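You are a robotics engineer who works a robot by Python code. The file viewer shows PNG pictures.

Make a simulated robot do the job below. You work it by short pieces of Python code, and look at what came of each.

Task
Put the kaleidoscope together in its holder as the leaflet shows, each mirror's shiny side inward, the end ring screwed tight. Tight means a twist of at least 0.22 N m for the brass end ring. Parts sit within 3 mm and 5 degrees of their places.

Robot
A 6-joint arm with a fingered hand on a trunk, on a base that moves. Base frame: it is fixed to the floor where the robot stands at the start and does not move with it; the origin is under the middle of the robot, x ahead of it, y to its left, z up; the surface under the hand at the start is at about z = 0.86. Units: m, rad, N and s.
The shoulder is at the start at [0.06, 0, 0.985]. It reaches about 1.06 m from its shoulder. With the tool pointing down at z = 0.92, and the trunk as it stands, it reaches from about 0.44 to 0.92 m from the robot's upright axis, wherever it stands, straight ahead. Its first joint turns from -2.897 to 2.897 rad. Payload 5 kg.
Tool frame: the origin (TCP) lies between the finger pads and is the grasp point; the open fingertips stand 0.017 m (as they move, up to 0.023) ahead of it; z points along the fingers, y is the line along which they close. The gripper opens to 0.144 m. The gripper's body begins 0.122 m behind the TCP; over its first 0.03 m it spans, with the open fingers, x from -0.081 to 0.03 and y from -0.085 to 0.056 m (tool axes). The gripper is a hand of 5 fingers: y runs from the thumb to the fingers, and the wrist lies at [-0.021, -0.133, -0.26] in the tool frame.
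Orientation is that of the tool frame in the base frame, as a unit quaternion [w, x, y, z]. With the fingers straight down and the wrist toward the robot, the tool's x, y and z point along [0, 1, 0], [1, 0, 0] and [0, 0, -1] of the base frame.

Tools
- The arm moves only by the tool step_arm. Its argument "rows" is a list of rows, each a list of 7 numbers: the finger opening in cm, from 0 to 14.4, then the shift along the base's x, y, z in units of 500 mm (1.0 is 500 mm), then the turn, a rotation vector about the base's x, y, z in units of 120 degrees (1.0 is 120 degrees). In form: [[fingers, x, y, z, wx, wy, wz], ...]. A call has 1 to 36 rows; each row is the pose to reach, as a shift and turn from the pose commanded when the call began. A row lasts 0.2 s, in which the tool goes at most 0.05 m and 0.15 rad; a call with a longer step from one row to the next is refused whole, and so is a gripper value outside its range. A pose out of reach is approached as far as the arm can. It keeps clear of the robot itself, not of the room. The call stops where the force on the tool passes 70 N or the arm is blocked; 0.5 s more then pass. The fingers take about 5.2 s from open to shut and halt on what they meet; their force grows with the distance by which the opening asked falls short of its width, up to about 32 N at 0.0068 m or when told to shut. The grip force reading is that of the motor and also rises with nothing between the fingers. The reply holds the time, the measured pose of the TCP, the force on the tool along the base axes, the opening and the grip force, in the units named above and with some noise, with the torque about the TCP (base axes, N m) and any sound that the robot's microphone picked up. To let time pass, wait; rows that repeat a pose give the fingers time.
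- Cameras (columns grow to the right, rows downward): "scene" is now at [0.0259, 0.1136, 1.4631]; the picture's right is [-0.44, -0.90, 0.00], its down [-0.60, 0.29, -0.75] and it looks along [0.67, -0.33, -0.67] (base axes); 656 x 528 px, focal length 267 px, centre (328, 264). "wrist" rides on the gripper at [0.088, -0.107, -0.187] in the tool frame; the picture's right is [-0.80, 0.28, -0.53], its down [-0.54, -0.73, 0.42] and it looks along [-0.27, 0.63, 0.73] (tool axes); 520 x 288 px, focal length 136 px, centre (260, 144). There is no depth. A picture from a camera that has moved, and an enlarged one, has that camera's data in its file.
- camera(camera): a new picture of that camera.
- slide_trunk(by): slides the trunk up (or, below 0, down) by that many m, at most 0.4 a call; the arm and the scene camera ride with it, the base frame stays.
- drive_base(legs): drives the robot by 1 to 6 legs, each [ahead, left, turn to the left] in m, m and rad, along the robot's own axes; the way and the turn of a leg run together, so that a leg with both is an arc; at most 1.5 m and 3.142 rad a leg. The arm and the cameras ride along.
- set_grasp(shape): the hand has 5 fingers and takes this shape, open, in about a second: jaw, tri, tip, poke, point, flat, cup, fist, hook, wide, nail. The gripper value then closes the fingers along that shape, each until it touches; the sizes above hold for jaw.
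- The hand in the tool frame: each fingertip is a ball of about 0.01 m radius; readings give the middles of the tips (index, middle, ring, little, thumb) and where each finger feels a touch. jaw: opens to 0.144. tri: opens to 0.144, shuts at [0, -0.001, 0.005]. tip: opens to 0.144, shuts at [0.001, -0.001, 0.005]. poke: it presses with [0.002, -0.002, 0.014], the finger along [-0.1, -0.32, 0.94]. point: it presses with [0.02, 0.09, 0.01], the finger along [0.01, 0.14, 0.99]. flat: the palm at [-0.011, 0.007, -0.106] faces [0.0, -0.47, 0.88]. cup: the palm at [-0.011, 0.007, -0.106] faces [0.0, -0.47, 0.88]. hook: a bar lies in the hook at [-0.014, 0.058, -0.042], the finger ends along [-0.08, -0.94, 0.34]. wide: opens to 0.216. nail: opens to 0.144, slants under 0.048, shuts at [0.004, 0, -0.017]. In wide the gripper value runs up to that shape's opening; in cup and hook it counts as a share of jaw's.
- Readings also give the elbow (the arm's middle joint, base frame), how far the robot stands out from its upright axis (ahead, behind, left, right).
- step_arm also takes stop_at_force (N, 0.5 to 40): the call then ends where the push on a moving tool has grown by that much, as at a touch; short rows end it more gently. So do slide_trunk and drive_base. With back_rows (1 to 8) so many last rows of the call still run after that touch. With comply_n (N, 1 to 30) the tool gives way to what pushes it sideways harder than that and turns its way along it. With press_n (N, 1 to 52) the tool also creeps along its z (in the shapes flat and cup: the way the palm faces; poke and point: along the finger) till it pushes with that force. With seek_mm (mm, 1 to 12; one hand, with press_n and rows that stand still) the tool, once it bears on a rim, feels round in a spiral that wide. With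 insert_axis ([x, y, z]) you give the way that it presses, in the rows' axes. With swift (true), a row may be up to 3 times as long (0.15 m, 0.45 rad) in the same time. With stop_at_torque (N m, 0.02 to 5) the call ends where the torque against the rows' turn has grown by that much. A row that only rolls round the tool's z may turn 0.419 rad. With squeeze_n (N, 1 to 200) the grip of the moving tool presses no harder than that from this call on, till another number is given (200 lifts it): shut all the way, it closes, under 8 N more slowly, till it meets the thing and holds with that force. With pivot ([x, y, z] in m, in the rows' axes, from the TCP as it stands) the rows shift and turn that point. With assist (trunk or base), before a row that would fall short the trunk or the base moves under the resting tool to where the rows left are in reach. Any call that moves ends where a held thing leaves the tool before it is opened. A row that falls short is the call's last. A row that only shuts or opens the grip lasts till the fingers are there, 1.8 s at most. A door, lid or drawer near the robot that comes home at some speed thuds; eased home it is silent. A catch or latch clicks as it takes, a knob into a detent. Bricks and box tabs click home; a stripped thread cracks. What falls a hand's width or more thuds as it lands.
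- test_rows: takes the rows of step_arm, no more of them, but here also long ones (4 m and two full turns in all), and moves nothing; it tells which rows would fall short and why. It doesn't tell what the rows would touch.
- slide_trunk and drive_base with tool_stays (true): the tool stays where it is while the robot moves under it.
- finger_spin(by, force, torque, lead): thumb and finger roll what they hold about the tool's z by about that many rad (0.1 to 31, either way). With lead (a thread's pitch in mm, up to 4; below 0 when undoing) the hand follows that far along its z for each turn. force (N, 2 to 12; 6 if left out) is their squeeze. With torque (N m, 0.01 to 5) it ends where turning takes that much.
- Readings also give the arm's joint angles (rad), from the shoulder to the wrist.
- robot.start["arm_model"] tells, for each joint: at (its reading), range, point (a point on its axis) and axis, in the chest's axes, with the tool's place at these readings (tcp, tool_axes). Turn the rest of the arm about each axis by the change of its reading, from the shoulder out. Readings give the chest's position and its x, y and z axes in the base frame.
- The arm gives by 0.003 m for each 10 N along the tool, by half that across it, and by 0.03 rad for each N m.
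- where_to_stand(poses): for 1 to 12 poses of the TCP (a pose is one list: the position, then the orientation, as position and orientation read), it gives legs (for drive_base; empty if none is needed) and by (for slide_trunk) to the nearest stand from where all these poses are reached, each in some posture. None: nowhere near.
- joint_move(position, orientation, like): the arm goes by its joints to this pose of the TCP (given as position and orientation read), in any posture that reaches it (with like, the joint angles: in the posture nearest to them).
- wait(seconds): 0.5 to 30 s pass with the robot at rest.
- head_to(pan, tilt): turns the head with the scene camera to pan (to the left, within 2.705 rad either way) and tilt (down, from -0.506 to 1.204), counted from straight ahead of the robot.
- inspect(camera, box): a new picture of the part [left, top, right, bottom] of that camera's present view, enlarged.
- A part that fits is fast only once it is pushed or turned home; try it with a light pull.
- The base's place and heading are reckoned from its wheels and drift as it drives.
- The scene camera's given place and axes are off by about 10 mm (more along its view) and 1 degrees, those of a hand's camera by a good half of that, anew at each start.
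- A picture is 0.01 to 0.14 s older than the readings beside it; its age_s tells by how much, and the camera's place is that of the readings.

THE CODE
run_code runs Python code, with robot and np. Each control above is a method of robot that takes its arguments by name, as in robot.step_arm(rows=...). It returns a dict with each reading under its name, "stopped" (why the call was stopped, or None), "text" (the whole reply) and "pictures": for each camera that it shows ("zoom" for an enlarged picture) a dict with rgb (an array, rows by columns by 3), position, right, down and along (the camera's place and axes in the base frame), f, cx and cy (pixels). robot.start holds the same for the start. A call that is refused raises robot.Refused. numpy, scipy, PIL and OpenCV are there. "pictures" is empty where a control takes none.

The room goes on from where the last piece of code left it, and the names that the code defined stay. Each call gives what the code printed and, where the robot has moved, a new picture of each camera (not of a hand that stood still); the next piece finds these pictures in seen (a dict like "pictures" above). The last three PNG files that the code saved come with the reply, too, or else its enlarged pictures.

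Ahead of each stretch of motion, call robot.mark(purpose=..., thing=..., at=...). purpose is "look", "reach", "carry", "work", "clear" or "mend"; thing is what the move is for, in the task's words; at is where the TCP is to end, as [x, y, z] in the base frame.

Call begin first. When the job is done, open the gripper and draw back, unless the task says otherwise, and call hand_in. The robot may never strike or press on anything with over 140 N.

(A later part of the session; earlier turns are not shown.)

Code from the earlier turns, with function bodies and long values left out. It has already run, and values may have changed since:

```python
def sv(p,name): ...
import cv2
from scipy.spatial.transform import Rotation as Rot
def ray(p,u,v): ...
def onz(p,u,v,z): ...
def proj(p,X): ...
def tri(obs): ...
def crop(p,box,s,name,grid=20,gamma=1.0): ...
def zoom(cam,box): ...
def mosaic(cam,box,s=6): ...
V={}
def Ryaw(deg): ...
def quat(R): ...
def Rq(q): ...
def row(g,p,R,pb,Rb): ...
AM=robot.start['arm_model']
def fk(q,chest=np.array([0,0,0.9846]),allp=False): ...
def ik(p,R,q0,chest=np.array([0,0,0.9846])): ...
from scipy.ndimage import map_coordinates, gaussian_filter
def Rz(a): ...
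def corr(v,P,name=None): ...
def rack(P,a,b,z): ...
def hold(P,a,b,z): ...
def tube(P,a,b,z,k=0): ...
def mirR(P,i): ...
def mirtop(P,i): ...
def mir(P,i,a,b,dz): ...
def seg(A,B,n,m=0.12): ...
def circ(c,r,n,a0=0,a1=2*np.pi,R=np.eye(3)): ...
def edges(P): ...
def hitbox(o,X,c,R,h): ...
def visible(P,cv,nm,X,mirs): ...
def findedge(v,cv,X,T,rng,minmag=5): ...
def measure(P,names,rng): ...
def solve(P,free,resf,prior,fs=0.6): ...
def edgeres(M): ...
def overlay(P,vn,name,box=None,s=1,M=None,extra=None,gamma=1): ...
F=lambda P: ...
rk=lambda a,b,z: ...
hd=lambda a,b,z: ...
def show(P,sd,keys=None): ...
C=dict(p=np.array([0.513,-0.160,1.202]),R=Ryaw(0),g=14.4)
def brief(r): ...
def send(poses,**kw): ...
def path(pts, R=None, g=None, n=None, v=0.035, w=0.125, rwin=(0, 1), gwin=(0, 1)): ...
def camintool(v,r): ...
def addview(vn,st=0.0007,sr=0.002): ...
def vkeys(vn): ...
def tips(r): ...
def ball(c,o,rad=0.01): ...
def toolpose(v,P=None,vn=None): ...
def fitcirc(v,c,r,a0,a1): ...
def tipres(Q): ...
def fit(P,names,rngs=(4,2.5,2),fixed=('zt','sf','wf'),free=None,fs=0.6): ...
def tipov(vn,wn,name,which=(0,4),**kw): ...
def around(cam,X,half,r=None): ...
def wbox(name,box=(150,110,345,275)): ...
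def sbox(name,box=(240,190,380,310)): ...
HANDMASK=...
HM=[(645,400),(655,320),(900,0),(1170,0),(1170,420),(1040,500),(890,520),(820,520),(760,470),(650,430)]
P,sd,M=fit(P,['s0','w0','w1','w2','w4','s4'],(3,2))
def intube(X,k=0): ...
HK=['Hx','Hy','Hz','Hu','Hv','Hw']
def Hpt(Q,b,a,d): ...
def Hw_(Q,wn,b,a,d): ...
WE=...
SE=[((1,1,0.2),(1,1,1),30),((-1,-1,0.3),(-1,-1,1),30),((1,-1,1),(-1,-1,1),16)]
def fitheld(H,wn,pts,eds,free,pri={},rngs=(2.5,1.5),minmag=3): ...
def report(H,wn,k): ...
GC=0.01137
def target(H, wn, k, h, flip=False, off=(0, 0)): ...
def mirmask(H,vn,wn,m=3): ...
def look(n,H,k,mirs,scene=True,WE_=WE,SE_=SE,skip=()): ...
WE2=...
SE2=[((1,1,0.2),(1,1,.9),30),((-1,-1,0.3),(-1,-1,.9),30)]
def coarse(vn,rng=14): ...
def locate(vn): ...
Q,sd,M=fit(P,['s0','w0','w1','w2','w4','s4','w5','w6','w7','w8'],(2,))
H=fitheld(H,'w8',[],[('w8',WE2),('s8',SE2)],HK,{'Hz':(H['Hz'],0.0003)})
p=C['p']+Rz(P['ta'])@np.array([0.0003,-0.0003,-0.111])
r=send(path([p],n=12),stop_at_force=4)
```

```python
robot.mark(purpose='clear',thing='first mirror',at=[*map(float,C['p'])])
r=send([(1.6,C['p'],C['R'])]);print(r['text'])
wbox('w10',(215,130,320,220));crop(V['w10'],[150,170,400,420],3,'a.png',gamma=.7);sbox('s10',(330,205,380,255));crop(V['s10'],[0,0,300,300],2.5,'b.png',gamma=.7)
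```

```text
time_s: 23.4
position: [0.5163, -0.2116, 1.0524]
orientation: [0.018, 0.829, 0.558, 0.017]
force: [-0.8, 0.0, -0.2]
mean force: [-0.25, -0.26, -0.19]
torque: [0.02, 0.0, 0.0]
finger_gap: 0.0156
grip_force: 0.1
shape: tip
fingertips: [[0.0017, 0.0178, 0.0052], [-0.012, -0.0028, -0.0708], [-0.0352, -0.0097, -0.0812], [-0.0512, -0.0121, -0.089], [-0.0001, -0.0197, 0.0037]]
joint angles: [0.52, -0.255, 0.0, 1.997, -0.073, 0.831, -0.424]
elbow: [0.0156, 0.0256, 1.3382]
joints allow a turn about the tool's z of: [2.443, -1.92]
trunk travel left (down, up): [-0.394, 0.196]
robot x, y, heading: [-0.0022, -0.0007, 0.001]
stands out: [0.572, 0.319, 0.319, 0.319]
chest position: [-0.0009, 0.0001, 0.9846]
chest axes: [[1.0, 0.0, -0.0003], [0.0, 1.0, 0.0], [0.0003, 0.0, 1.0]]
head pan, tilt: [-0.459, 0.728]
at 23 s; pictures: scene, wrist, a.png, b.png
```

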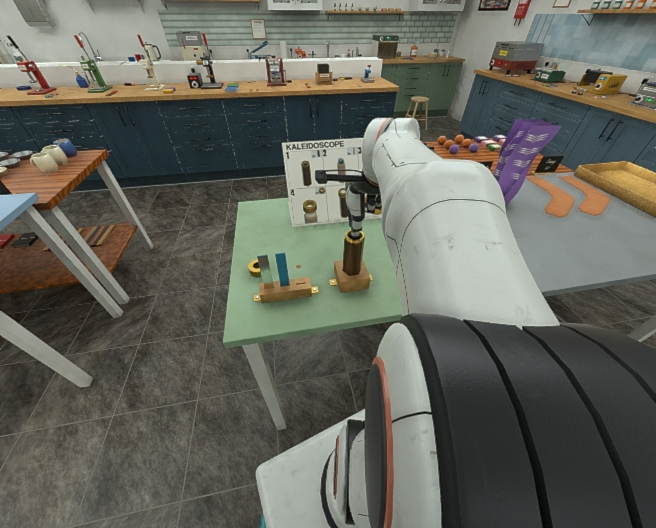

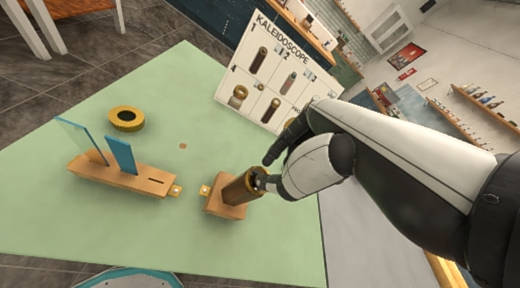

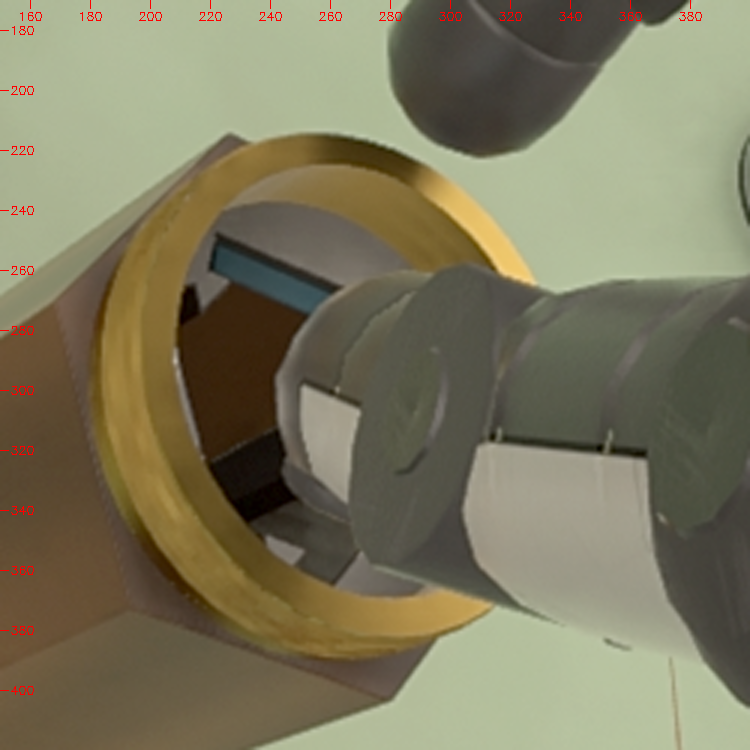

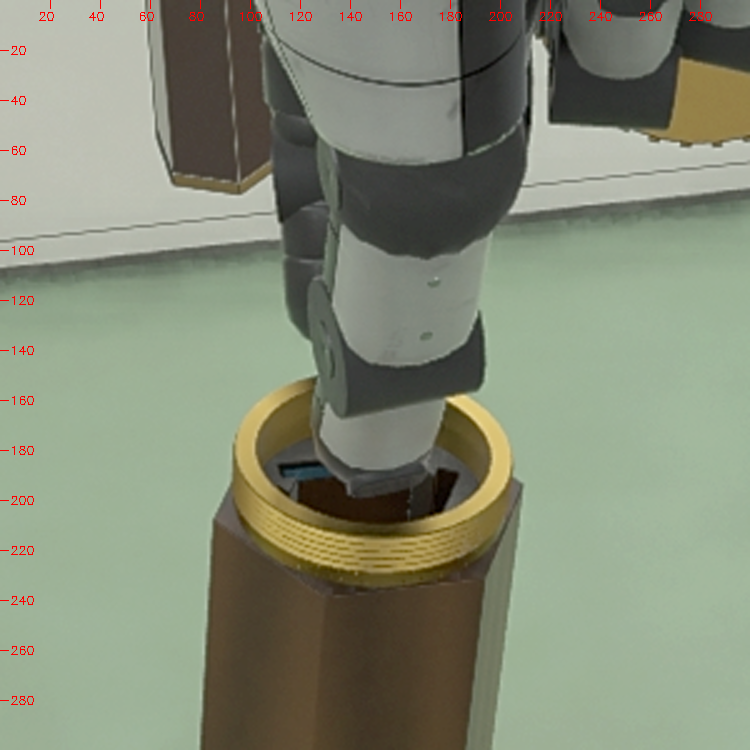

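```python
H0=dict(Hx=-0.0001,Hy=0.00045,Hz=-0.0035,Hu=0.05,Hv=-0.002,Hw=-0.127,HL=0.1497)
RH0=Rot.from_rotvec([H0['Hu'],H0['Hv'],H0['Hw']])
for tr in (0,0.12,0.15,0.18):
    ch=np.array([0,0,0.9846+tr]);q=np.array(AM['at'])
    for pt,y in [((0.54,-0.01,1.01),-15),((0.5,-0.2,1.19),-75),((0.5,-0.22,1.19),-135),((0.5,-0.22,1.05),-135)]:
        q,e=ik(np.array(pt),Ryaw(y)*RH0.inv(),q,ch);print(tr,y,q.round(2),round(e,4))
def grasp_pose(i):
    R=Ryaw(np.degrees(P['ra']))*RH0.inv()
    return mirtop(P,i)-R.apply([H0['Hx'],H0['Hy'],H0['Hz']])-np.array([0.0003,-0.0009,-0.0005]),R
p,R=grasp_pose(2)
robot.mark(purpose='reach',thing='second mirror',at=[*map(float,p)])
pp=C['p'].copy()
r=send(path([[pp[0],pp[1],1.09],[p[0],p[1],1.09],p+[0,0,0.025],p],R,g=2.4,v=0.025,rwin=(0.1,0.7),gwin=(0.2,0.3)));brief(r)
wbox('w11');V['w11'].update(mirs=(1,2),mask=[HANDMASK],skip=['g0']);locate('w11')
pt,Rt=toolpose(V['w11'],P,'w11');print(1000*Rt.T@(mirtop(P,2)-pt));tipov('w11','w11','a.png')
```

```text
0 -15 [-0.07 -0.3   0.    2.14 -0.66  0.83  0.5 ] 0.0
0 -75 [ 0.14 -0.1   0.    1.52 -1.24  1.83  0.68] 0.0
0 -135 [ 0.21  0.26  0.    1.13 -1.92  2.86  0.74] 0.0318
0 -135 [ 0.2   0.3   0.    1.39 -1.48  2.44  1.28] 0.0
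0.12 -15 [-0.07 -0.18  0.    2.34 -0.86  0.51  0.92] 0.0
0.12 -75 [ 0.14 -0.14  0.    1.84 -1.14  1.53  1.  ] 0.0
0.12 -135 [ 0.2   0.3   0.    1.34 -1.56  2.52  1.19] 0.0
0.12 -135 [ 0.2   0.35  0.    1.61 -1.2   2.04  1.68] 0.0
0.15 -15 [-0.07 -0.13  0.    2.38 -0.99  0.43  1.1 ] 0.0
0.15 -75 [ 0.14 -0.13  0.    1.91 -1.13  1.45  1.08] 0.0
0.15 -135 [ 0.2   0.3   0.    1.41 -1.45  2.4   1.32] 0.0
0.15 -135 [ 0.2   0.38  0.    1.64 -1.15  1.96  1.75] 0.0
0.18 -15 [-0.07 -0.07  0.    2.41 -1.17  0.38  1.33] 0.0
0.18 -75 [ 0.14 -0.12  0.    1.97 -1.12  1.38  1.16] 0.0
0.18 -135 [ 0.2   0.31  0.    1.47 -1.36  2.29  1.43] 0.0
0.18 -135 [ 0.2   0.41  0.    1.68 -1.11  1.88  1.82] 0.0
{'stopped': None, 'time_s': 26.7, 'position': [0.5382, -0.0116, 1.0136], 'orientation': [0.018, 0.829, 0.558, 0.017], 'force': [0.2, 0.0, -0.3], 'torque': [0.02, 0.01, 0.01], 'finger_gap': 0.0221, 'grip_force': 0.1}
172 med 0.372 out 0.238 tip mm 0.52
165 med 0.382 out 0.182 tip mm 0.52
162 med 0.362 out 0.154 tip mm 0.52
w11_tx=-0.2(0.2) w11_ty=0.0(0.2) w11_tz=-0.9(0.2) w11_rx=-0.5(0.6) w11_ry=-3.3(0.6) w11_rz=1.1(0.5)
[-0.4392  0.9637 -1.841 ]
at 27 s; pictures: scene, wrist, a.png
```

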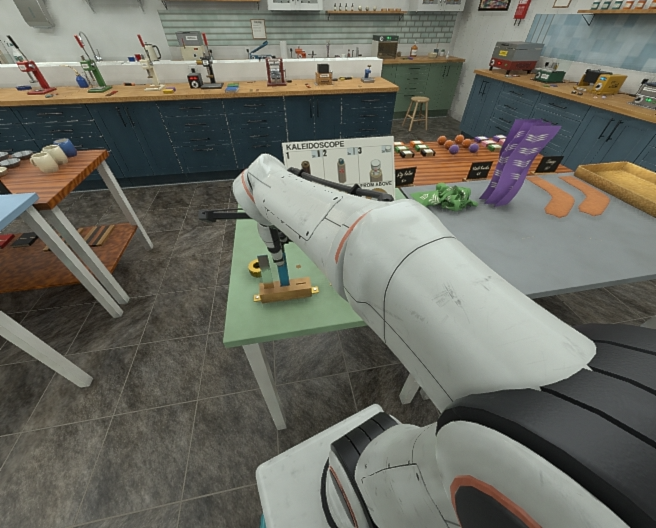

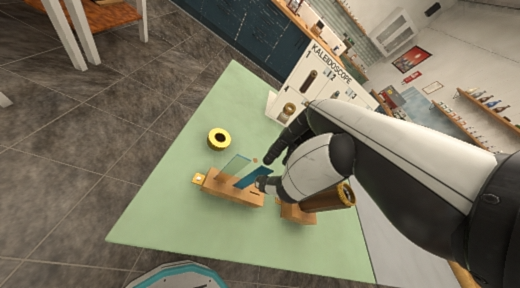

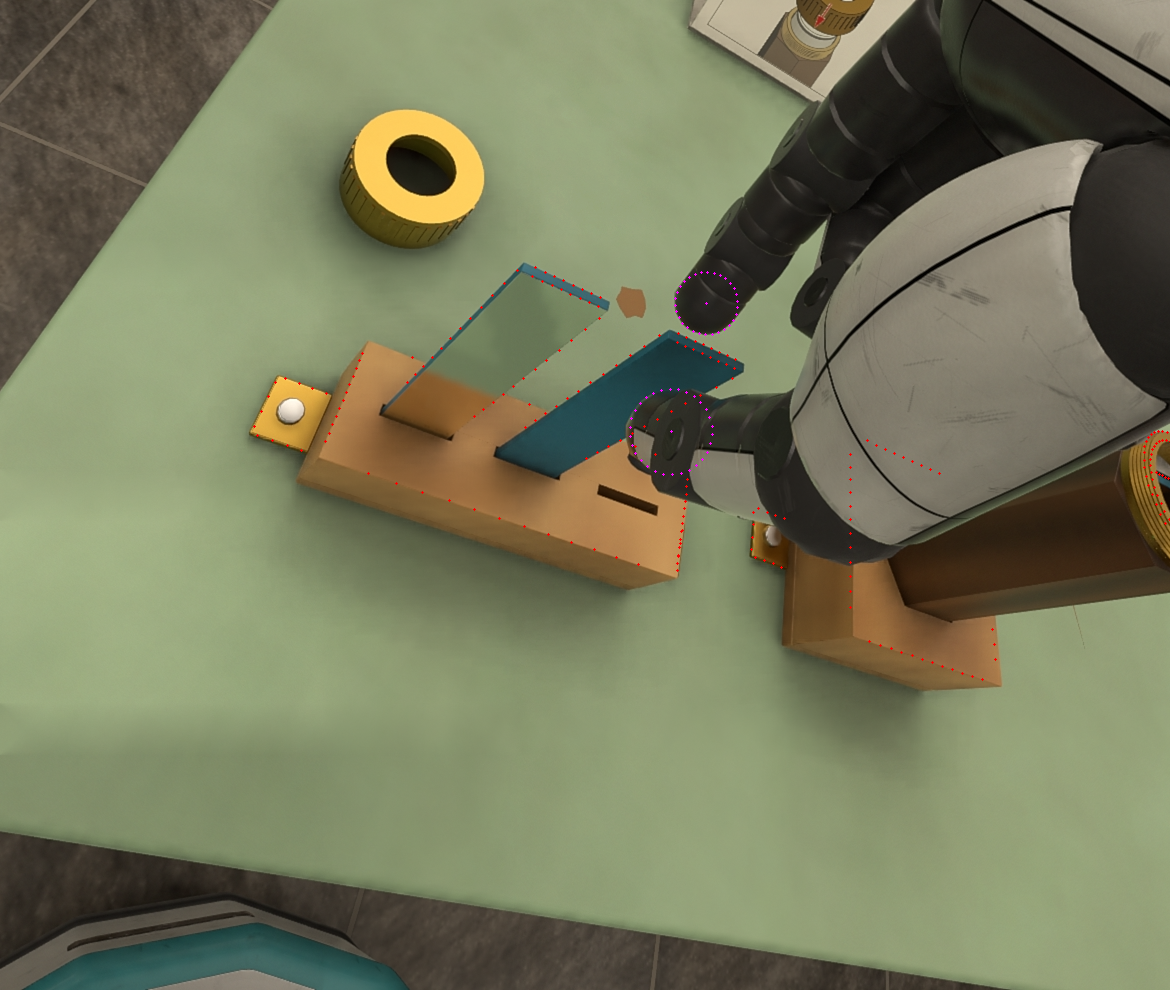

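```python
def inrack(vn,ms):
    sk=V[vn].get('skip',[]);V[vn]['skip']=sk+['m'];Q,sd,M=fit(P,[vn],(4,2.5,2),free=vkeys(vn));P.update(Q);V[vn]['skip']=sk
    fr=[f'm{i}{k}' for i in ms for k in 'ansuv']
    Q,sd,M=fit(P,[vn],(4,2.5,2),free=fr);Q,sd,M=fit(Q,[vn],(2,),free=fr+vkeys(vn));show(Q,sd,fr+vkeys(vn))
    pt,Rt=toolpose(V[vn],Q,vn);print('in tool',1000*Rt.T@(mirtop(Q,ms[-1])-pt),1000*(pt-V[vn]['C']['p']));return Q
Q=inrack('w11',(1,2));overlay(Q,'w11','a.png',box=(360,240,780,520),s=3)
```

```text
99 med 0.431 out 0.283 tip mm 0.52
94 med 0.342 out 0.255 tip mm 0.52
89 med 0.328 out 0.191 tip mm 0.52
171 med 0.29 out 0.181 tip mm 0.52
164 med 0.268 out 0.122 tip mm 0.52
161 med 0.263 out 0.106 tip mm 0.52
161 med 0.284 out 0.118 tip mm 0.52
m1a=-3.3(5.7) m1n=1.3(0.2) m1s=0.4(0.2) m1u=-4.1(2.0) m1v=2.5(2.7) m2a=0.0(5.8) m2n=1.5(0.2) m2s=-0.1(0.2) m2u=-4.0(2.4) m2v=3.7(2.5) w11_tx=-0.4(0.4) w11_ty=-0.1(0.4) w11_tz=-1.2(0.3) w11_rx=-0.4(1.3) w11_ry=-3.8(1.1) w11_rz=2.0(0.7)
in tool [-0.6625  0.8621 -2.1003] [-0.1342 -0.3964  0.8785]
at 27 s; pictures: a.png
```

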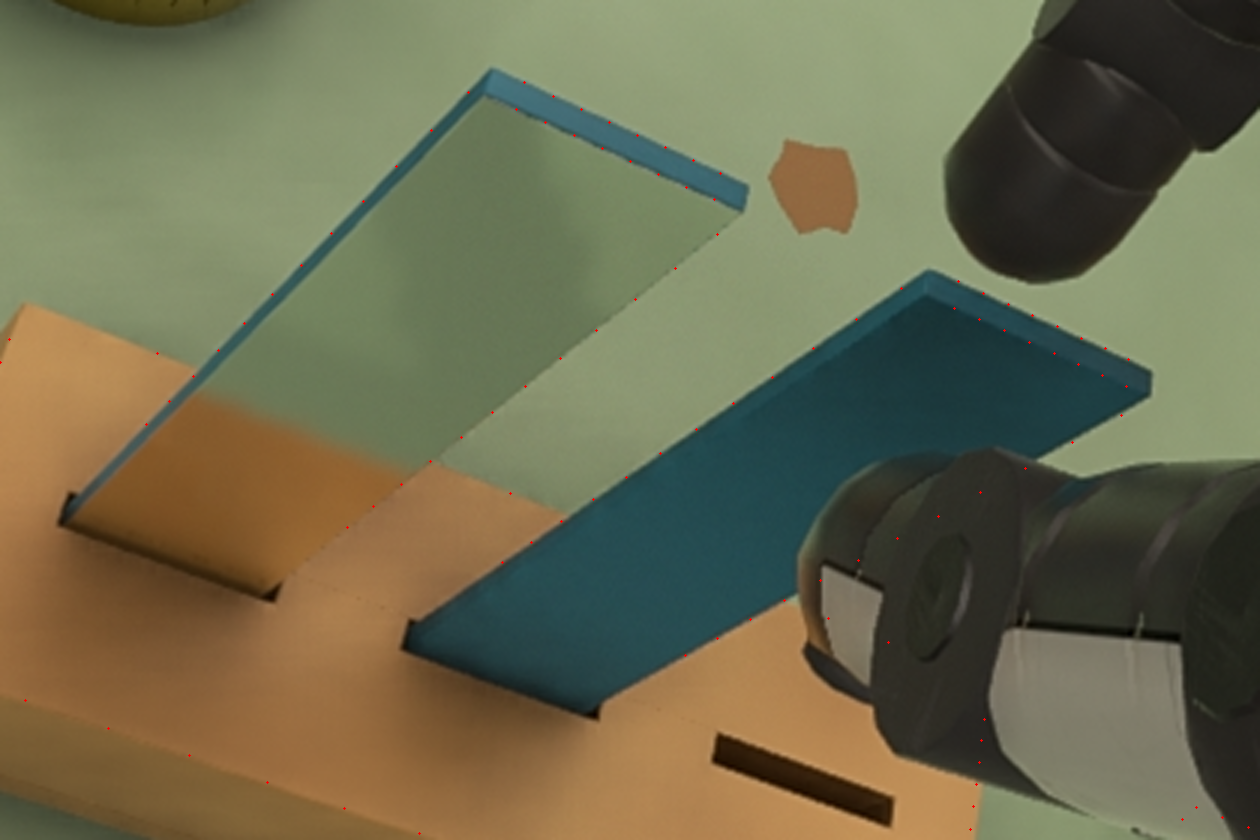

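```python
robot.mark(purpose='reach',thing='second mirror',at=[*map(float,C['p'])])
r=send([(0,C['p'],C['R'])],squeeze_n=12);print(r['text'])
wbox('w12',(150,110,365,275));V['w12'].update(mirs=(1,2),mask=[HANDMASK],skip=['g','m','rim']);locate('w12')
V['w12']['skip']=['g','m2'];Q,sd,M=fit(P,['w12'],(3,2),free=vkeys('w12'));P.update(Q)
pt,Rt=toolpose(V['w12'],P,'w12');m=Rt.T@(mirtop(P,2)-pt);print(1000*m,1000*(pt-C['p']));tipov('w12','w12','a.png')
```

```text
time_s: 28.0
position: [0.5381, -0.0115, 1.0138]
orientation: [0.018, 0.829, 0.558, 0.017]
force: [-0.4, -0.9, -0.6]
mean force: [0.09, -0.02, 0.08]
torque: [0.03, -0.01, -0.02]
finger_gap: 0.0
grip_force: 12.3
shape: tip
fingertips: [[0.0014, 0.0072, 0.0057], [-0.012, -0.0047, -0.0684], [-0.0353, -0.0095, -0.0796], [-0.0526, -0.0106, -0.0894], [0.0004, -0.0123, 0.0048]]
touch: [[0.0017, 0.0003, 0.0053], -, -, -, [0.0017, -0.0031, 0.0054]]
joint angles: [-0.065, -0.314, 0.0, 2.142, -0.646, 0.831, 0.475]
elbow: [-0.0113, -0.005, 1.3368]
joints allow a turn about the tool's z of: [3.665, -2.269]
trunk travel left (down, up): [-0.394, 0.196]
robot x, y, heading: [-0.0022, -0.0007, 0.001]
stands out: [0.595, 0.319, 0.319, 0.319]
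chest position: [-0.0009, 0.0005, 0.9845]
chest axes: [[1.0, 0.0, -0.0003], [0.0, 1.0, -0.0004], [0.0003, 0.0004, 1.0]]
head pan, tilt: [-0.459, 0.728]
68 med 0.205 out 0.044 tip mm 0.52
71 med 0.193 out 0.014 tip mm 0.52
71 med 0.196 out 0.014 tip mm 0.52
w12_tx=1.3(0.6) w12_ty=-0.8(0.4) w12_tz=-2.1(0.4) w12_rx=1.1(1.4) w12_ry=-0.5(1.8) w12_rz=0.7(0.6)
207 med 0.219 out 0.019 tip mm 0.52
208 med 0.221 out 0.019 tip mm 0.52
[-0.0365  0.2145 -3.0535] [ 0.4812 -1.0298 -0.0425]
at 28 s; pictures: scene, wrist, a.png
```

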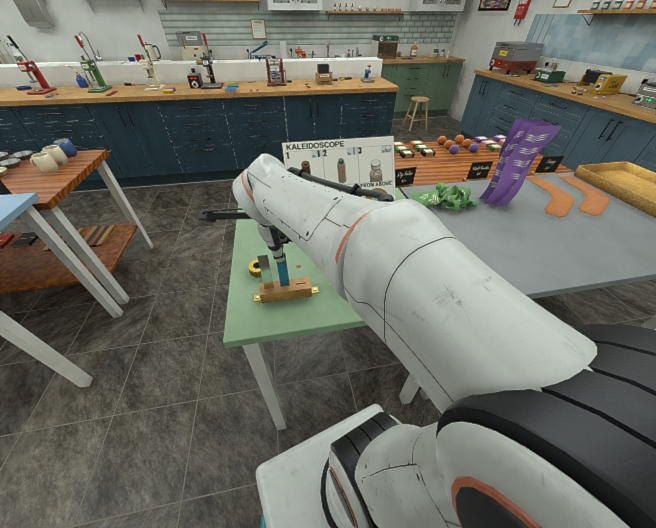

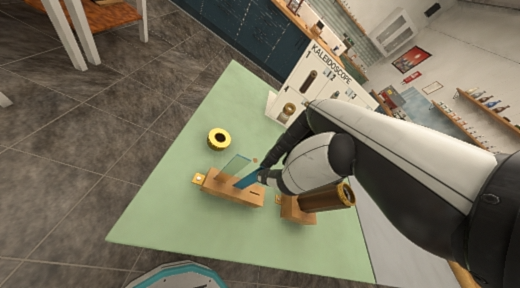

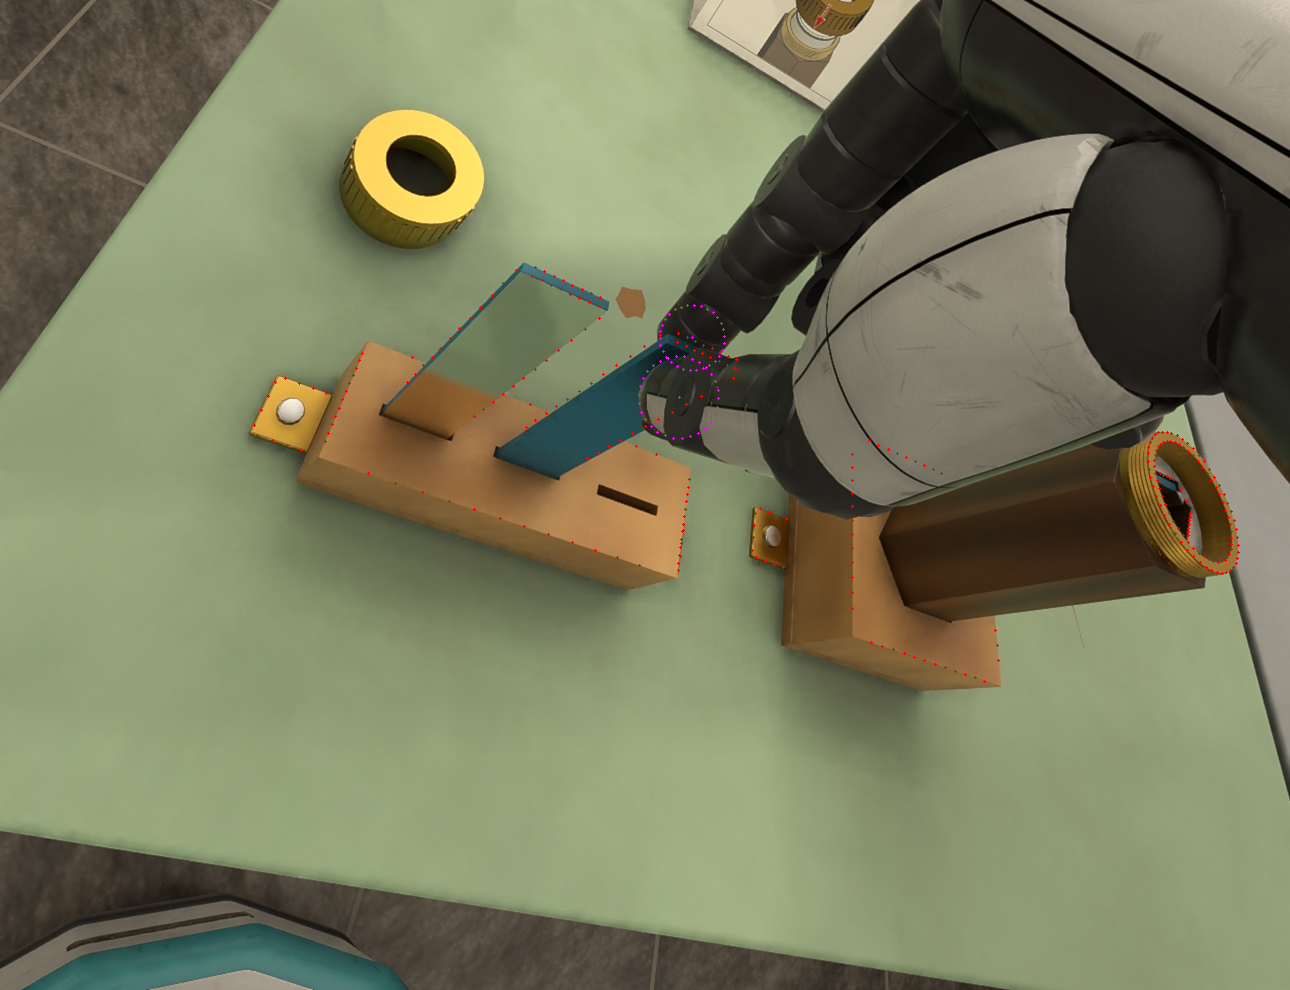

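```python
H=dict(H0);H.update(Hz=-0.0031,Hy=-0.0013)
def nominal(H,k,h,flip):
    Q=dict(P);Q.update(H);RH=Rot.from_rotvec([H['Hu'],H['Hv'],H['Hw']])
    Rd=Ryaw(np.degrees(P['ta'])+120*k+(180 if flip else 0))*RH.inv()
    return tube(P,GC,0,P['tz']-P['gz']+h,k)-Rd.apply(Hpt(Q,0,0,1))+[0.001,0.0012,0.0003],Rd
p,R=nominal(H,1,0.02,True);pp=C['p'].copy()
ps=path([pp+[0,0,0.06],pp+[0,0,0.13],[pp[0]-0.005,pp[1]-0.03,1.21],[p[0],p[1]+0.02,1.21],p],R,g=0,v=0.025,rwin=(0.2,0.92))
print(robot.test_rows(rows=[row(g,a,b,C['p'],C['R']) for g,a,b in ps])['text'],len(ps))
robot.mark(purpose='carry',thing='second mirror',at=[*map(float,p)])
r=send(ps);print(r['text'])
wbox('w13',(130,90,345,285));V['w13'].update(mirs=(1,),mask=[HM,mirmask(H,'w13','w13',15)],skip=['g0']);locate('w13')
tipov('w13','w13','a.png')
```

```text
every row is in reach
fingertips at the last pose, as now bent (base frame): [[0.506, -0.206, 1.185], [0.49, -0.193, 1.258], [0.466, -0.19, 1.27], [0.449, -0.191, 1.279], [0.501, -0.187, 1.186]] 17
time_s: 31.9
position: [0.5033, -0.1996, 1.1897]
orientation: [0.023, 0.997, 0.068, 0.004]
force: [0.1, 0.5, -0.3]
torque: [0.01, 0.06, 0.02]
finger_gap: 0.0
grip_force: 12.0
shape: tip
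fingertips: [[0.0025, 0.0067, 0.005], [-0.0124, -0.0033, -0.083], [-0.0358, -0.0072, -0.0932], [-0.0516, -0.0083, -0.1001], [-0.0002, -0.0118, 0.0038]]
touch: [[0.0022, 0.0, 0.0054], -, -, -, [0.0021, -0.0027, 0.0035]]
joint angles: [0.145, -0.094, 0.0, 1.51, -1.234, 1.826, 0.682]
elbow: [0.0633, -0.001, 1.3397]
joints allow a turn about the tool's z of: [0.698, -2.793]
trunk travel left (down, up): [-0.394, 0.196]
robot x, y, heading: [-0.0022, -0.0007, 0.001]
stands out: [0.588, 0.319, 0.319, 0.319]
chest position: [-0.0007, 0.0002, 0.9846]
chest axes: [[1.0, 0.0, -0.0005], [0.0, 1.0, -0.0001], [0.0005, 0.0001, 1.0]]
head pan, tilt: [-0.459, 0.728]
155 med 0.139 out 0.006 tip mm 0.52
158 med 0.154 out 0.006 tip mm 0.52
158 med 0.152 out 0.006 tip mm 0.52
w13_tx=-1.5(0.3) w13_ty=-0.0(0.4) w13_tz=0.7(0.3) w13_rx=4.6(0.9) w13_ry=-7.7(0.7) w13_rz=-1.0(0.5)
at 32 s; pictures: scene, wrist, a.png
```

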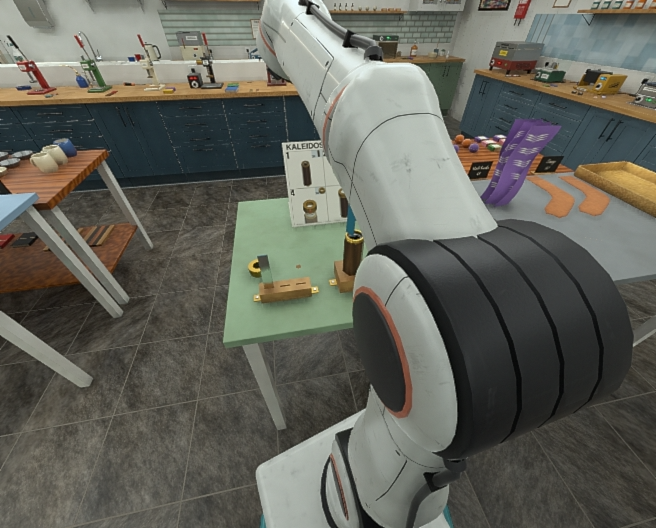

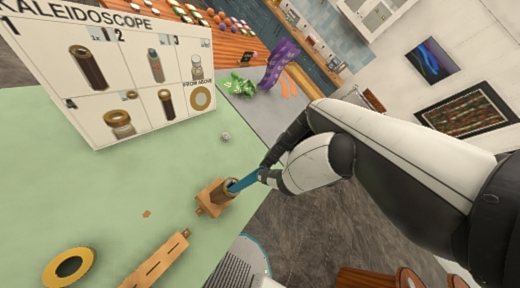

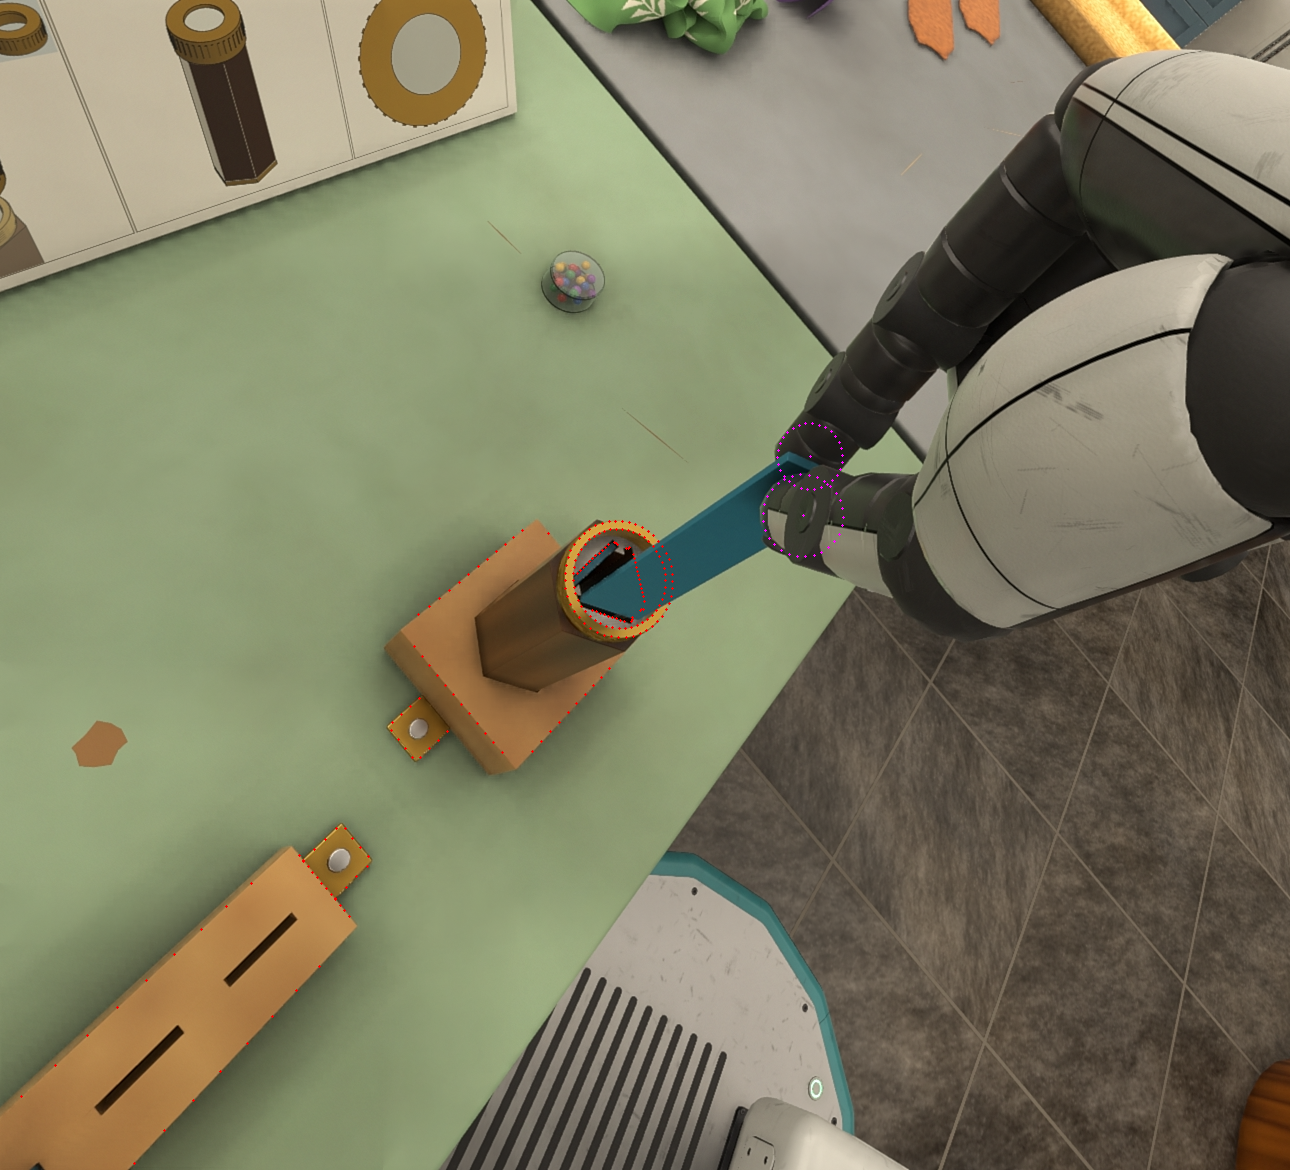

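```python
V['w13']['mask']=[(np.array(HM)+120).tolist(),mirmask(H,'w13','w13',8)]
ALL=['s0','w0','w1','w2','w4','s4','w5','w7','w12','w13']
for k in ['w12','w13']:addview(k,0.0012,0.002)
Q,sd,M=fit(P,ALL,(2,));P.update(Q);show(P,sd,[k for k in P if '_' not in k]+vkeys('w13'))
sbox('s13',(320,190,380,260));V['s13']['mirs']=(1,)
crop(V['w13'],[545,505,705,665],6,'a.png',grid=10,gamma=.7);crop(V['s13'],[120,60,290,350],4,'b.png',grid=10,gamma=.7);crop(V['w13'],[740,430,840,530],6,'c.png',grid=10,gamma=.6)
Ha=fitheld(dict(H0),'w7',[],[('w7',WE),('s7',SE)],HK+['HL'],{},rngs=(4,2,1.5));report(Ha,'w7',0)
pt,Rt=toolpose(V['w12'],P,'w12');print(1000*Rt.T@(mirtop(P,2)-pt))
```

```text
2573 med 0.126 out 0.003 tip mm 0.52
rx=535.8(0.9) ry=-12.7(0.7) ra=-255.0(3.6) rw=22.4(0.1) rl=72.3(0.3) rz=897.1(1.3) hx=504.5(0.6) hy=-211.1(0.8) ha=-257.0(3.7) hw=44.9(0.2) hl=44.9(0.2) hz=907.1(1.3) bw=11.5(0.0) bl=21.5(0.1) bz=862.2(1.4) tx=503.8(0.6) ty=-210.6(0.8) ta=-257.7(4.4) tz=1034.6(0.9) Ro=24.3(0.1) Ri=20.8(0.1) gz=10.9(0.1) gd=13.3(0.1) gl=13.7(0.1) pitch=44.9(0.4) mz=1016.8(1.0) mt=2.8(0.0) mw=25.8(0.1) zt=850.5(0.0) stx=16.0(2.3) sty=0.4(1.1) stz=3.4(2.2) srx=-23.2(1.1) sry=-10.9(2.7) srz=-13.7(2.4) sf=0.0(0.0) wtx=-8.5(0.5) wty=6.2(0.8) wtz=-2.2(1.0) wrx=-0.7(2.1) wry=-6.0(1.7) wrz=9.4(2.7) wf=0.0(0.0) m1a=-3.2(3.4) m1n=1.8(0.1) m1s=0.2(0.4) m1u=-1.1(1.0) m1v=9.2(1.5) m2a=-0.7(3.8) m2n=1.9(0.1) m2s=0.2(0.1) m2u=-1.2(1.1) m2v=8.3(1.5) m3a=0.3(3.8) m3n=1.8(0.1) m3s=0.2(0.4) m3u=-2.7(1.3) m3v=8.4(1.5) rf=9.5(0.3) rth=11.0(0.5) w13_tx=-0.8(0.8) w13_ty=0.3(0.7) w13_tz=0.6(0.5) w13_rx=3.2(1.1) w13_ry=-5.0(1.1) w13_rz=-1.3(0.9)
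185 0.1724157417788999
183 0.16270295579859195
182 0.16834253816658587
Hx=-0.2(0.1) Hy=0.5(0.2) Hz=-4.4(0.3) Hu=50.9(1.6) Hv=-5.2(1.1) Hw=-125.7(2.9) HL=149.5(0.3)
top [ 10.9565  -0.3798 151.032 ] bottom [11.1579 -0.5884  1.5425] ends [11.1737 12.3261  1.5245] [ 11.1421 -13.5029   1.5605] bottom in tool [ -1.4318  -7.0771 144.8983]
[-0.1741  0.2888 -3.1132]
at 32 s; pictures: a.png, b.png, c.png
```

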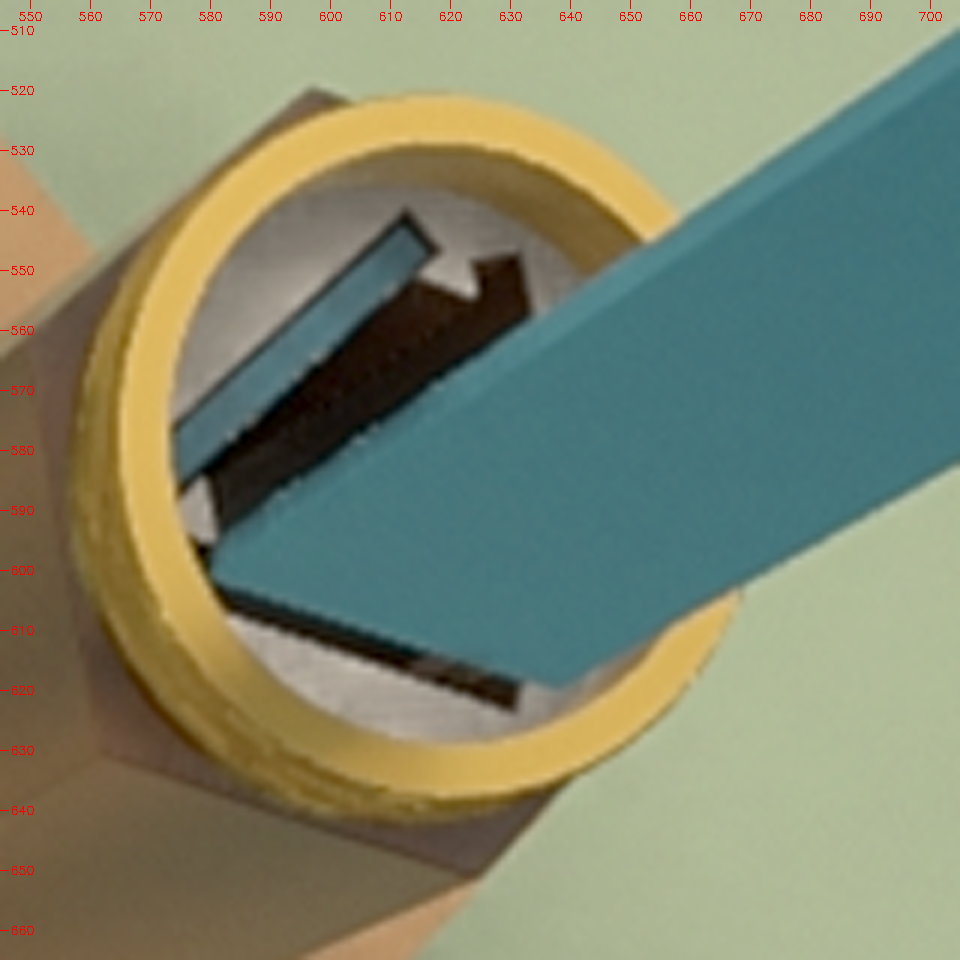

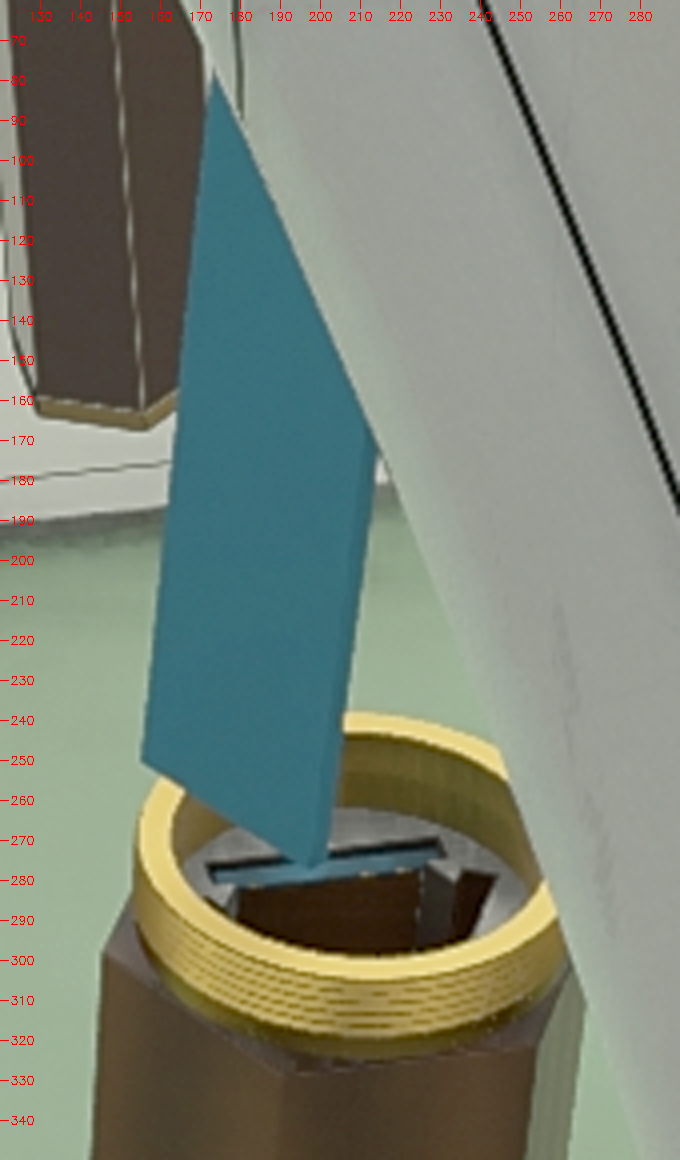

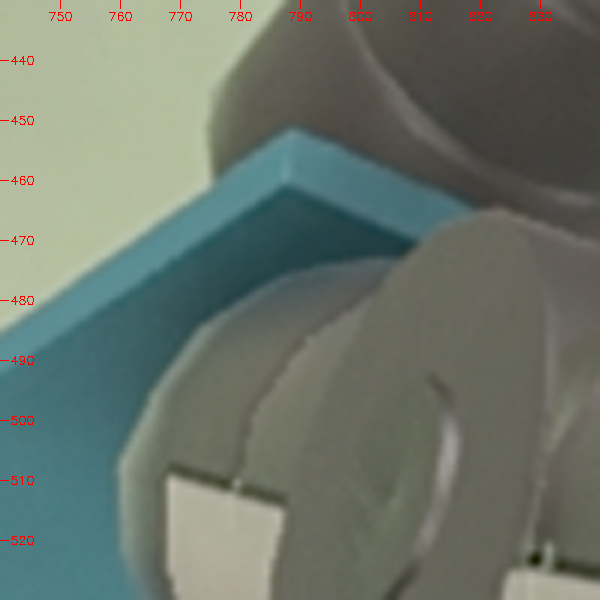

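```python
WEb=[((1,1,0.08),(1,1,1),30),((-1,-1,0.45),(-1,-1,1),20),((1,-1,1),(-1,-1,1),16),((1,1,0),(0.3,1,0),6),((1,-1,0),(0.5,-1,0),5)]
SEb=[((1,-1,0.55),(1,-1,1),20),((-1,1,0.72),(-1,1,1),14),((1,-1,1),(-1,-1,1),16)]
H['HL']=0.1495
addview('s13',0.0003,0.0005);V['s13'].update(only=['rim'],mask=[[(160,60),(290,380),(400,380),(400,60)],[(150,200),(150,255),(200,283),(212,200)]])
Q,sd,M=fit(P,['s13'],(2,2),free=vkeys('s13'));P.update(Q);show(P,sd,vkeys('s13'))
H=fitheld(H,'w13',[('w13',(1,1,0),(788.7,451.2)),('w13',(1,-1,0),(787.8,460.7)),('w13',(1,-1,1),(579.7,602)),('w13',(-1,-1,1),(638,619.8)),('s13',(1,-1,1),(155.3,250)),('s13',(-1,-1,1),(197.5,278))],[('w13',WEb),('s13',SEb)],HK,{'Hz':(-0.0031,0.002)})
report(H,'w13',1)
```

```text
53 med 0.109 out 0.0 tip mm 0.52
53 med 0.11 out 0.0 tip mm 0.52
s13_tx=-0.0(0.3) s13_ty=0.0(0.2) s13_tz=-0.0(0.3) s13_rx=0.0(0.4) s13_ry=-0.0(0.4) s13_rz=0.0(0.4)
pts [ 0.1  0.2 -0.  -0.2  0.  -0.6  0.3  0.1 -0.6  0.7 -0.  -0.2]
127 0.2511042815085957
126 0.2377617088019805
Hx=0.2(0.1) Hy=-0.9(0.1) Hz=-4.1(0.1) Hu=82.0(0.6) Hv=7.3(0.9) Hw=-152.4(3.0)
top [ 11.4394  -1.9152 169.8405] bottom [16.3186 -4.022  20.435 ] ends [ 16.6528 -16.9307  20.6279] [15.9844  8.8868 20.242 ] bottom in tool [  0.3716 -13.1467 144.8851]
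at 32 s; pictures: none, as the robot has not moved
```

```python
def look(n,H,k,mirs,WE_,SE_=None,skip=(),hz=0.0003):
    wn,sn=f'w{n}',f's{n}';wbox(wn);V[wn].update(mirs=mirs,mask=[HM,mirmask(H,wn,wn,5)],skip=list(skip));locate(wn)
    eds=[(wn,WE_)];sbox(sn,(320,190,390,310));V[sn]['mirs']=mirs
    if SE_: eds.append((sn,SE_))
    H=fitheld(H,wn,[],eds,HK,{'Hz':(H['Hz'],hz)},rngs=(3.5,2,1.5));report(H,wn,k)
    Q=dict(P);Q.update(H);ex=[Hw_(Q,wn,b,a,d) for b in(-1,1) for a in(-1,1) for d in(0,1)]
    u=proj(corr(V[wn],P,wn),tube(P,0,0,P['tz']));overlay(P,wn,'a.png',box=(*(u-80),*(u+80)),s=5,extra=ex,gamma=.8)
    u=proj(corr(V[sn],P,sn),tube(P,0,0,P['tz']));overlay(P,sn,'b.png',box=(*(u-70),*(u+70)),s=5,extra=ex,gamma=.7)
    return H
p1,R=target(H,'w13',1,0.0165,True);p,R=target(H,'w13',1,0.002,True)
robot.mark(purpose='carry',thing='second mirror',at=[*map(float,p)])
r=send(path([p1,p1-[0,0,0.004],p],R,n=7,rwin=(0,0.3),v=0.004,w=0.02));brief(r)
SEb2=[((1,-1,0.55),(1,-1,0.9),20),((-1,1,0.72),(-1,1,0.9),14)]
H=look(14,H,1,(1,),WEb,SEb2,skip=['g0'])
```

```text
{'stopped': None, 'time_s': 33.6, 'position': [0.5012, -0.2002, 1.1731], 'orientation': [0.042, 0.998, 0.056, 0.0], 'force': [0.9, 0.0, -1.0], 'torque': [0.01, 0.01, 0.02], 'finger_gap': 0.0, 'grip_force': 11.8}
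159 med 0.136 out 0.013 tip mm 0.52
159 med 0.124 out 0.006 tip mm 0.52
159 med 0.126 out 0.0 tip mm 0.52
w14_tx=0.7(0.3) w14_ty=-0.9(0.4) w14_tz=0.4(0.2) w14_rx=2.0(0.8) w14_ry=-5.9(0.6) w14_rz=-0.5(0.7)
103 0.09469082646638038
103 0.12787427095545903
102 0.12514813098948666
Hx=0.3(0.1) Hy=-0.6(0.1) Hz=-3.7(0.1) Hu=89.2(0.7) Hv=9.3(1.0) Hw=-142.7(3.1)
top [ 10.8036   0.9238 152.3181] bottom [11.6267  0.6836  2.8205] ends [ 11.4892 -12.2301   2.8405] [11.7642 13.5974  2.8006] bottom in tool [  0.7807 -14.     145.2286]
at 34 s; pictures: scene, wrist, a.png, b.png
```

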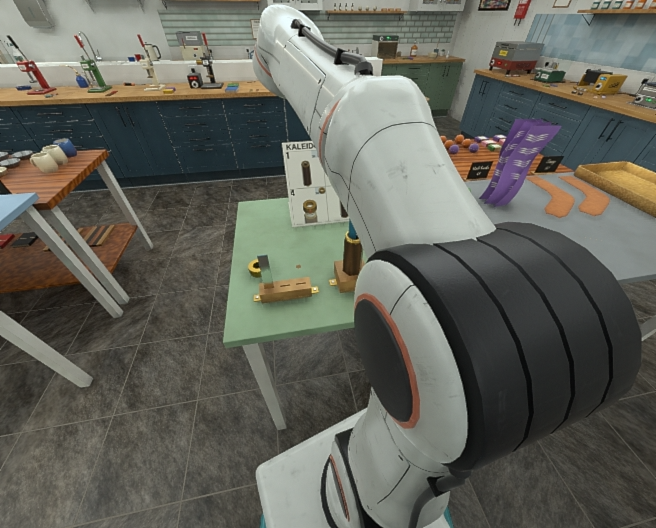

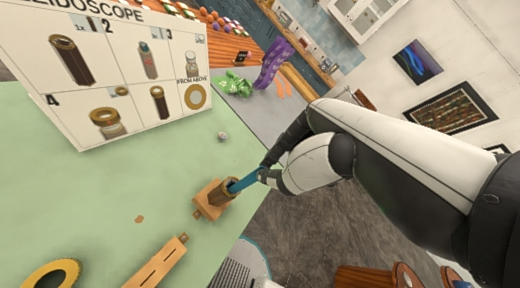

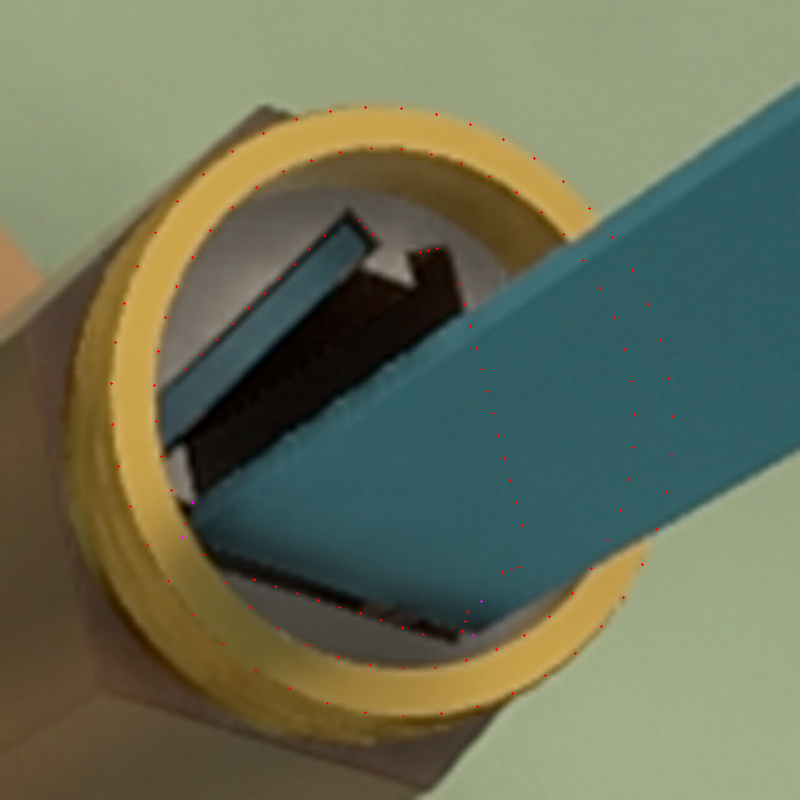

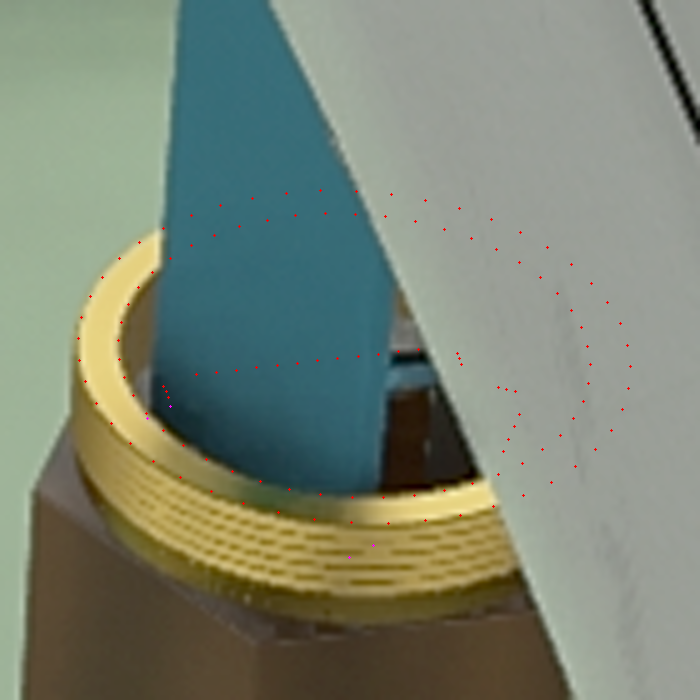

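```python
p=C['p']+Rz(P['ta']+2*np.pi/3)@np.array([-0.0003,-0.00065,0])
robot.mark(purpose='carry',thing='second mirror',at=[*map(float,p-[0,0,0.119])])
r=send([(0,p-[0,0,d],C['R']) for d in (0.0008,0.002,0.0032,0.0047,0.007,0.0095)],stop_at_force=2.5);print(r['text'])
WEb2=[((1,1,0.08),(1,1,.85),30),((-1,-1,0.45),(-1,-1,.9),20),((1,1,0),(0.3,1,0),6),((1,-1,0),(0.5,-1,0),5)]
Hn=look(15,H,1,(1,),WEb2,[((1,-1,0.55),(1,-1,0.85),20),((-1,1,0.72),(-1,1,0.85),14)],skip=['g0'])
```

```text
time_s: 35.1
position: [0.5024, -0.2016, 1.1635]
orientation: [0.042, 0.998, 0.056, 0.0]
force: [-0.1, 0.3, -0.2]
torque: [0.03, 0.02, 0.0]
finger_gap: 0.0
grip_force: 12.1
shape: tip
fingertips: [[0.0025, 0.0067, 0.005], [-0.0124, -0.0033, -0.083], [-0.0362, -0.006, -0.0925], [-0.0526, -0.0085, -0.1006], [0.0009, -0.0117, 0.0037]]
touch: [[0.0012, 0.0006, 0.0052], -, -, -, [0.0022, -0.0026, 0.0039]]
joint angles: [0.124, -0.108, 0.0, 1.6, -1.264, 1.78, 0.785]
elbow: [0.0638, -0.0017, 1.3412]
joints allow a turn about the tool's z of: [0.873, -2.793]
trunk travel left (down, up): [-0.394, 0.196]
robot x, y, heading: [-0.0022, -0.0007, 0.001]
stands out: [0.591, 0.319, 0.319, 0.319]
chest position: [-0.0007, 0.0002, 0.9846]
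chest axes: [[1.0, 0.0, -0.0005], [0.0, 1.0, -0.0001], [0.0005, 0.0001, 1.0]]
head pan, tilt: [-0.459, 0.728]
143 med 0.116 out 0.007 tip mm 0.52
144 med 0.115 out 0.007 tip mm 0.52
144 med 0.108 out 0.007 tip mm 0.52
w15_tx=1.7(0.3) w15_ty=-0.1(0.4) w15_tz=-0.4(0.2) w15_rx=1.5(0.8) w15_ry=-4.9(0.6) w15_rz=0.6(0.7)
89 0.1371438355489337
87 0.13324562337361426
84 0.1294217544456454
Hx=0.3(0.1) Hy=-0.6(0.2) Hz=-3.6(0.3) Hu=91.8(1.7) Hv=9.6(1.4) Hw=-140.9(3.4)
top [  9.8266   0.6396 142.5434] bottom [10.886   0.3936 -6.9527] ends [ 10.7267 -12.5199  -6.9326] [11.0454 13.3072 -6.9728] bottom in tool [  0.7981 -14.352  145.2178]
at 35 s; pictures: scene, wrist, a.png, b.png
```

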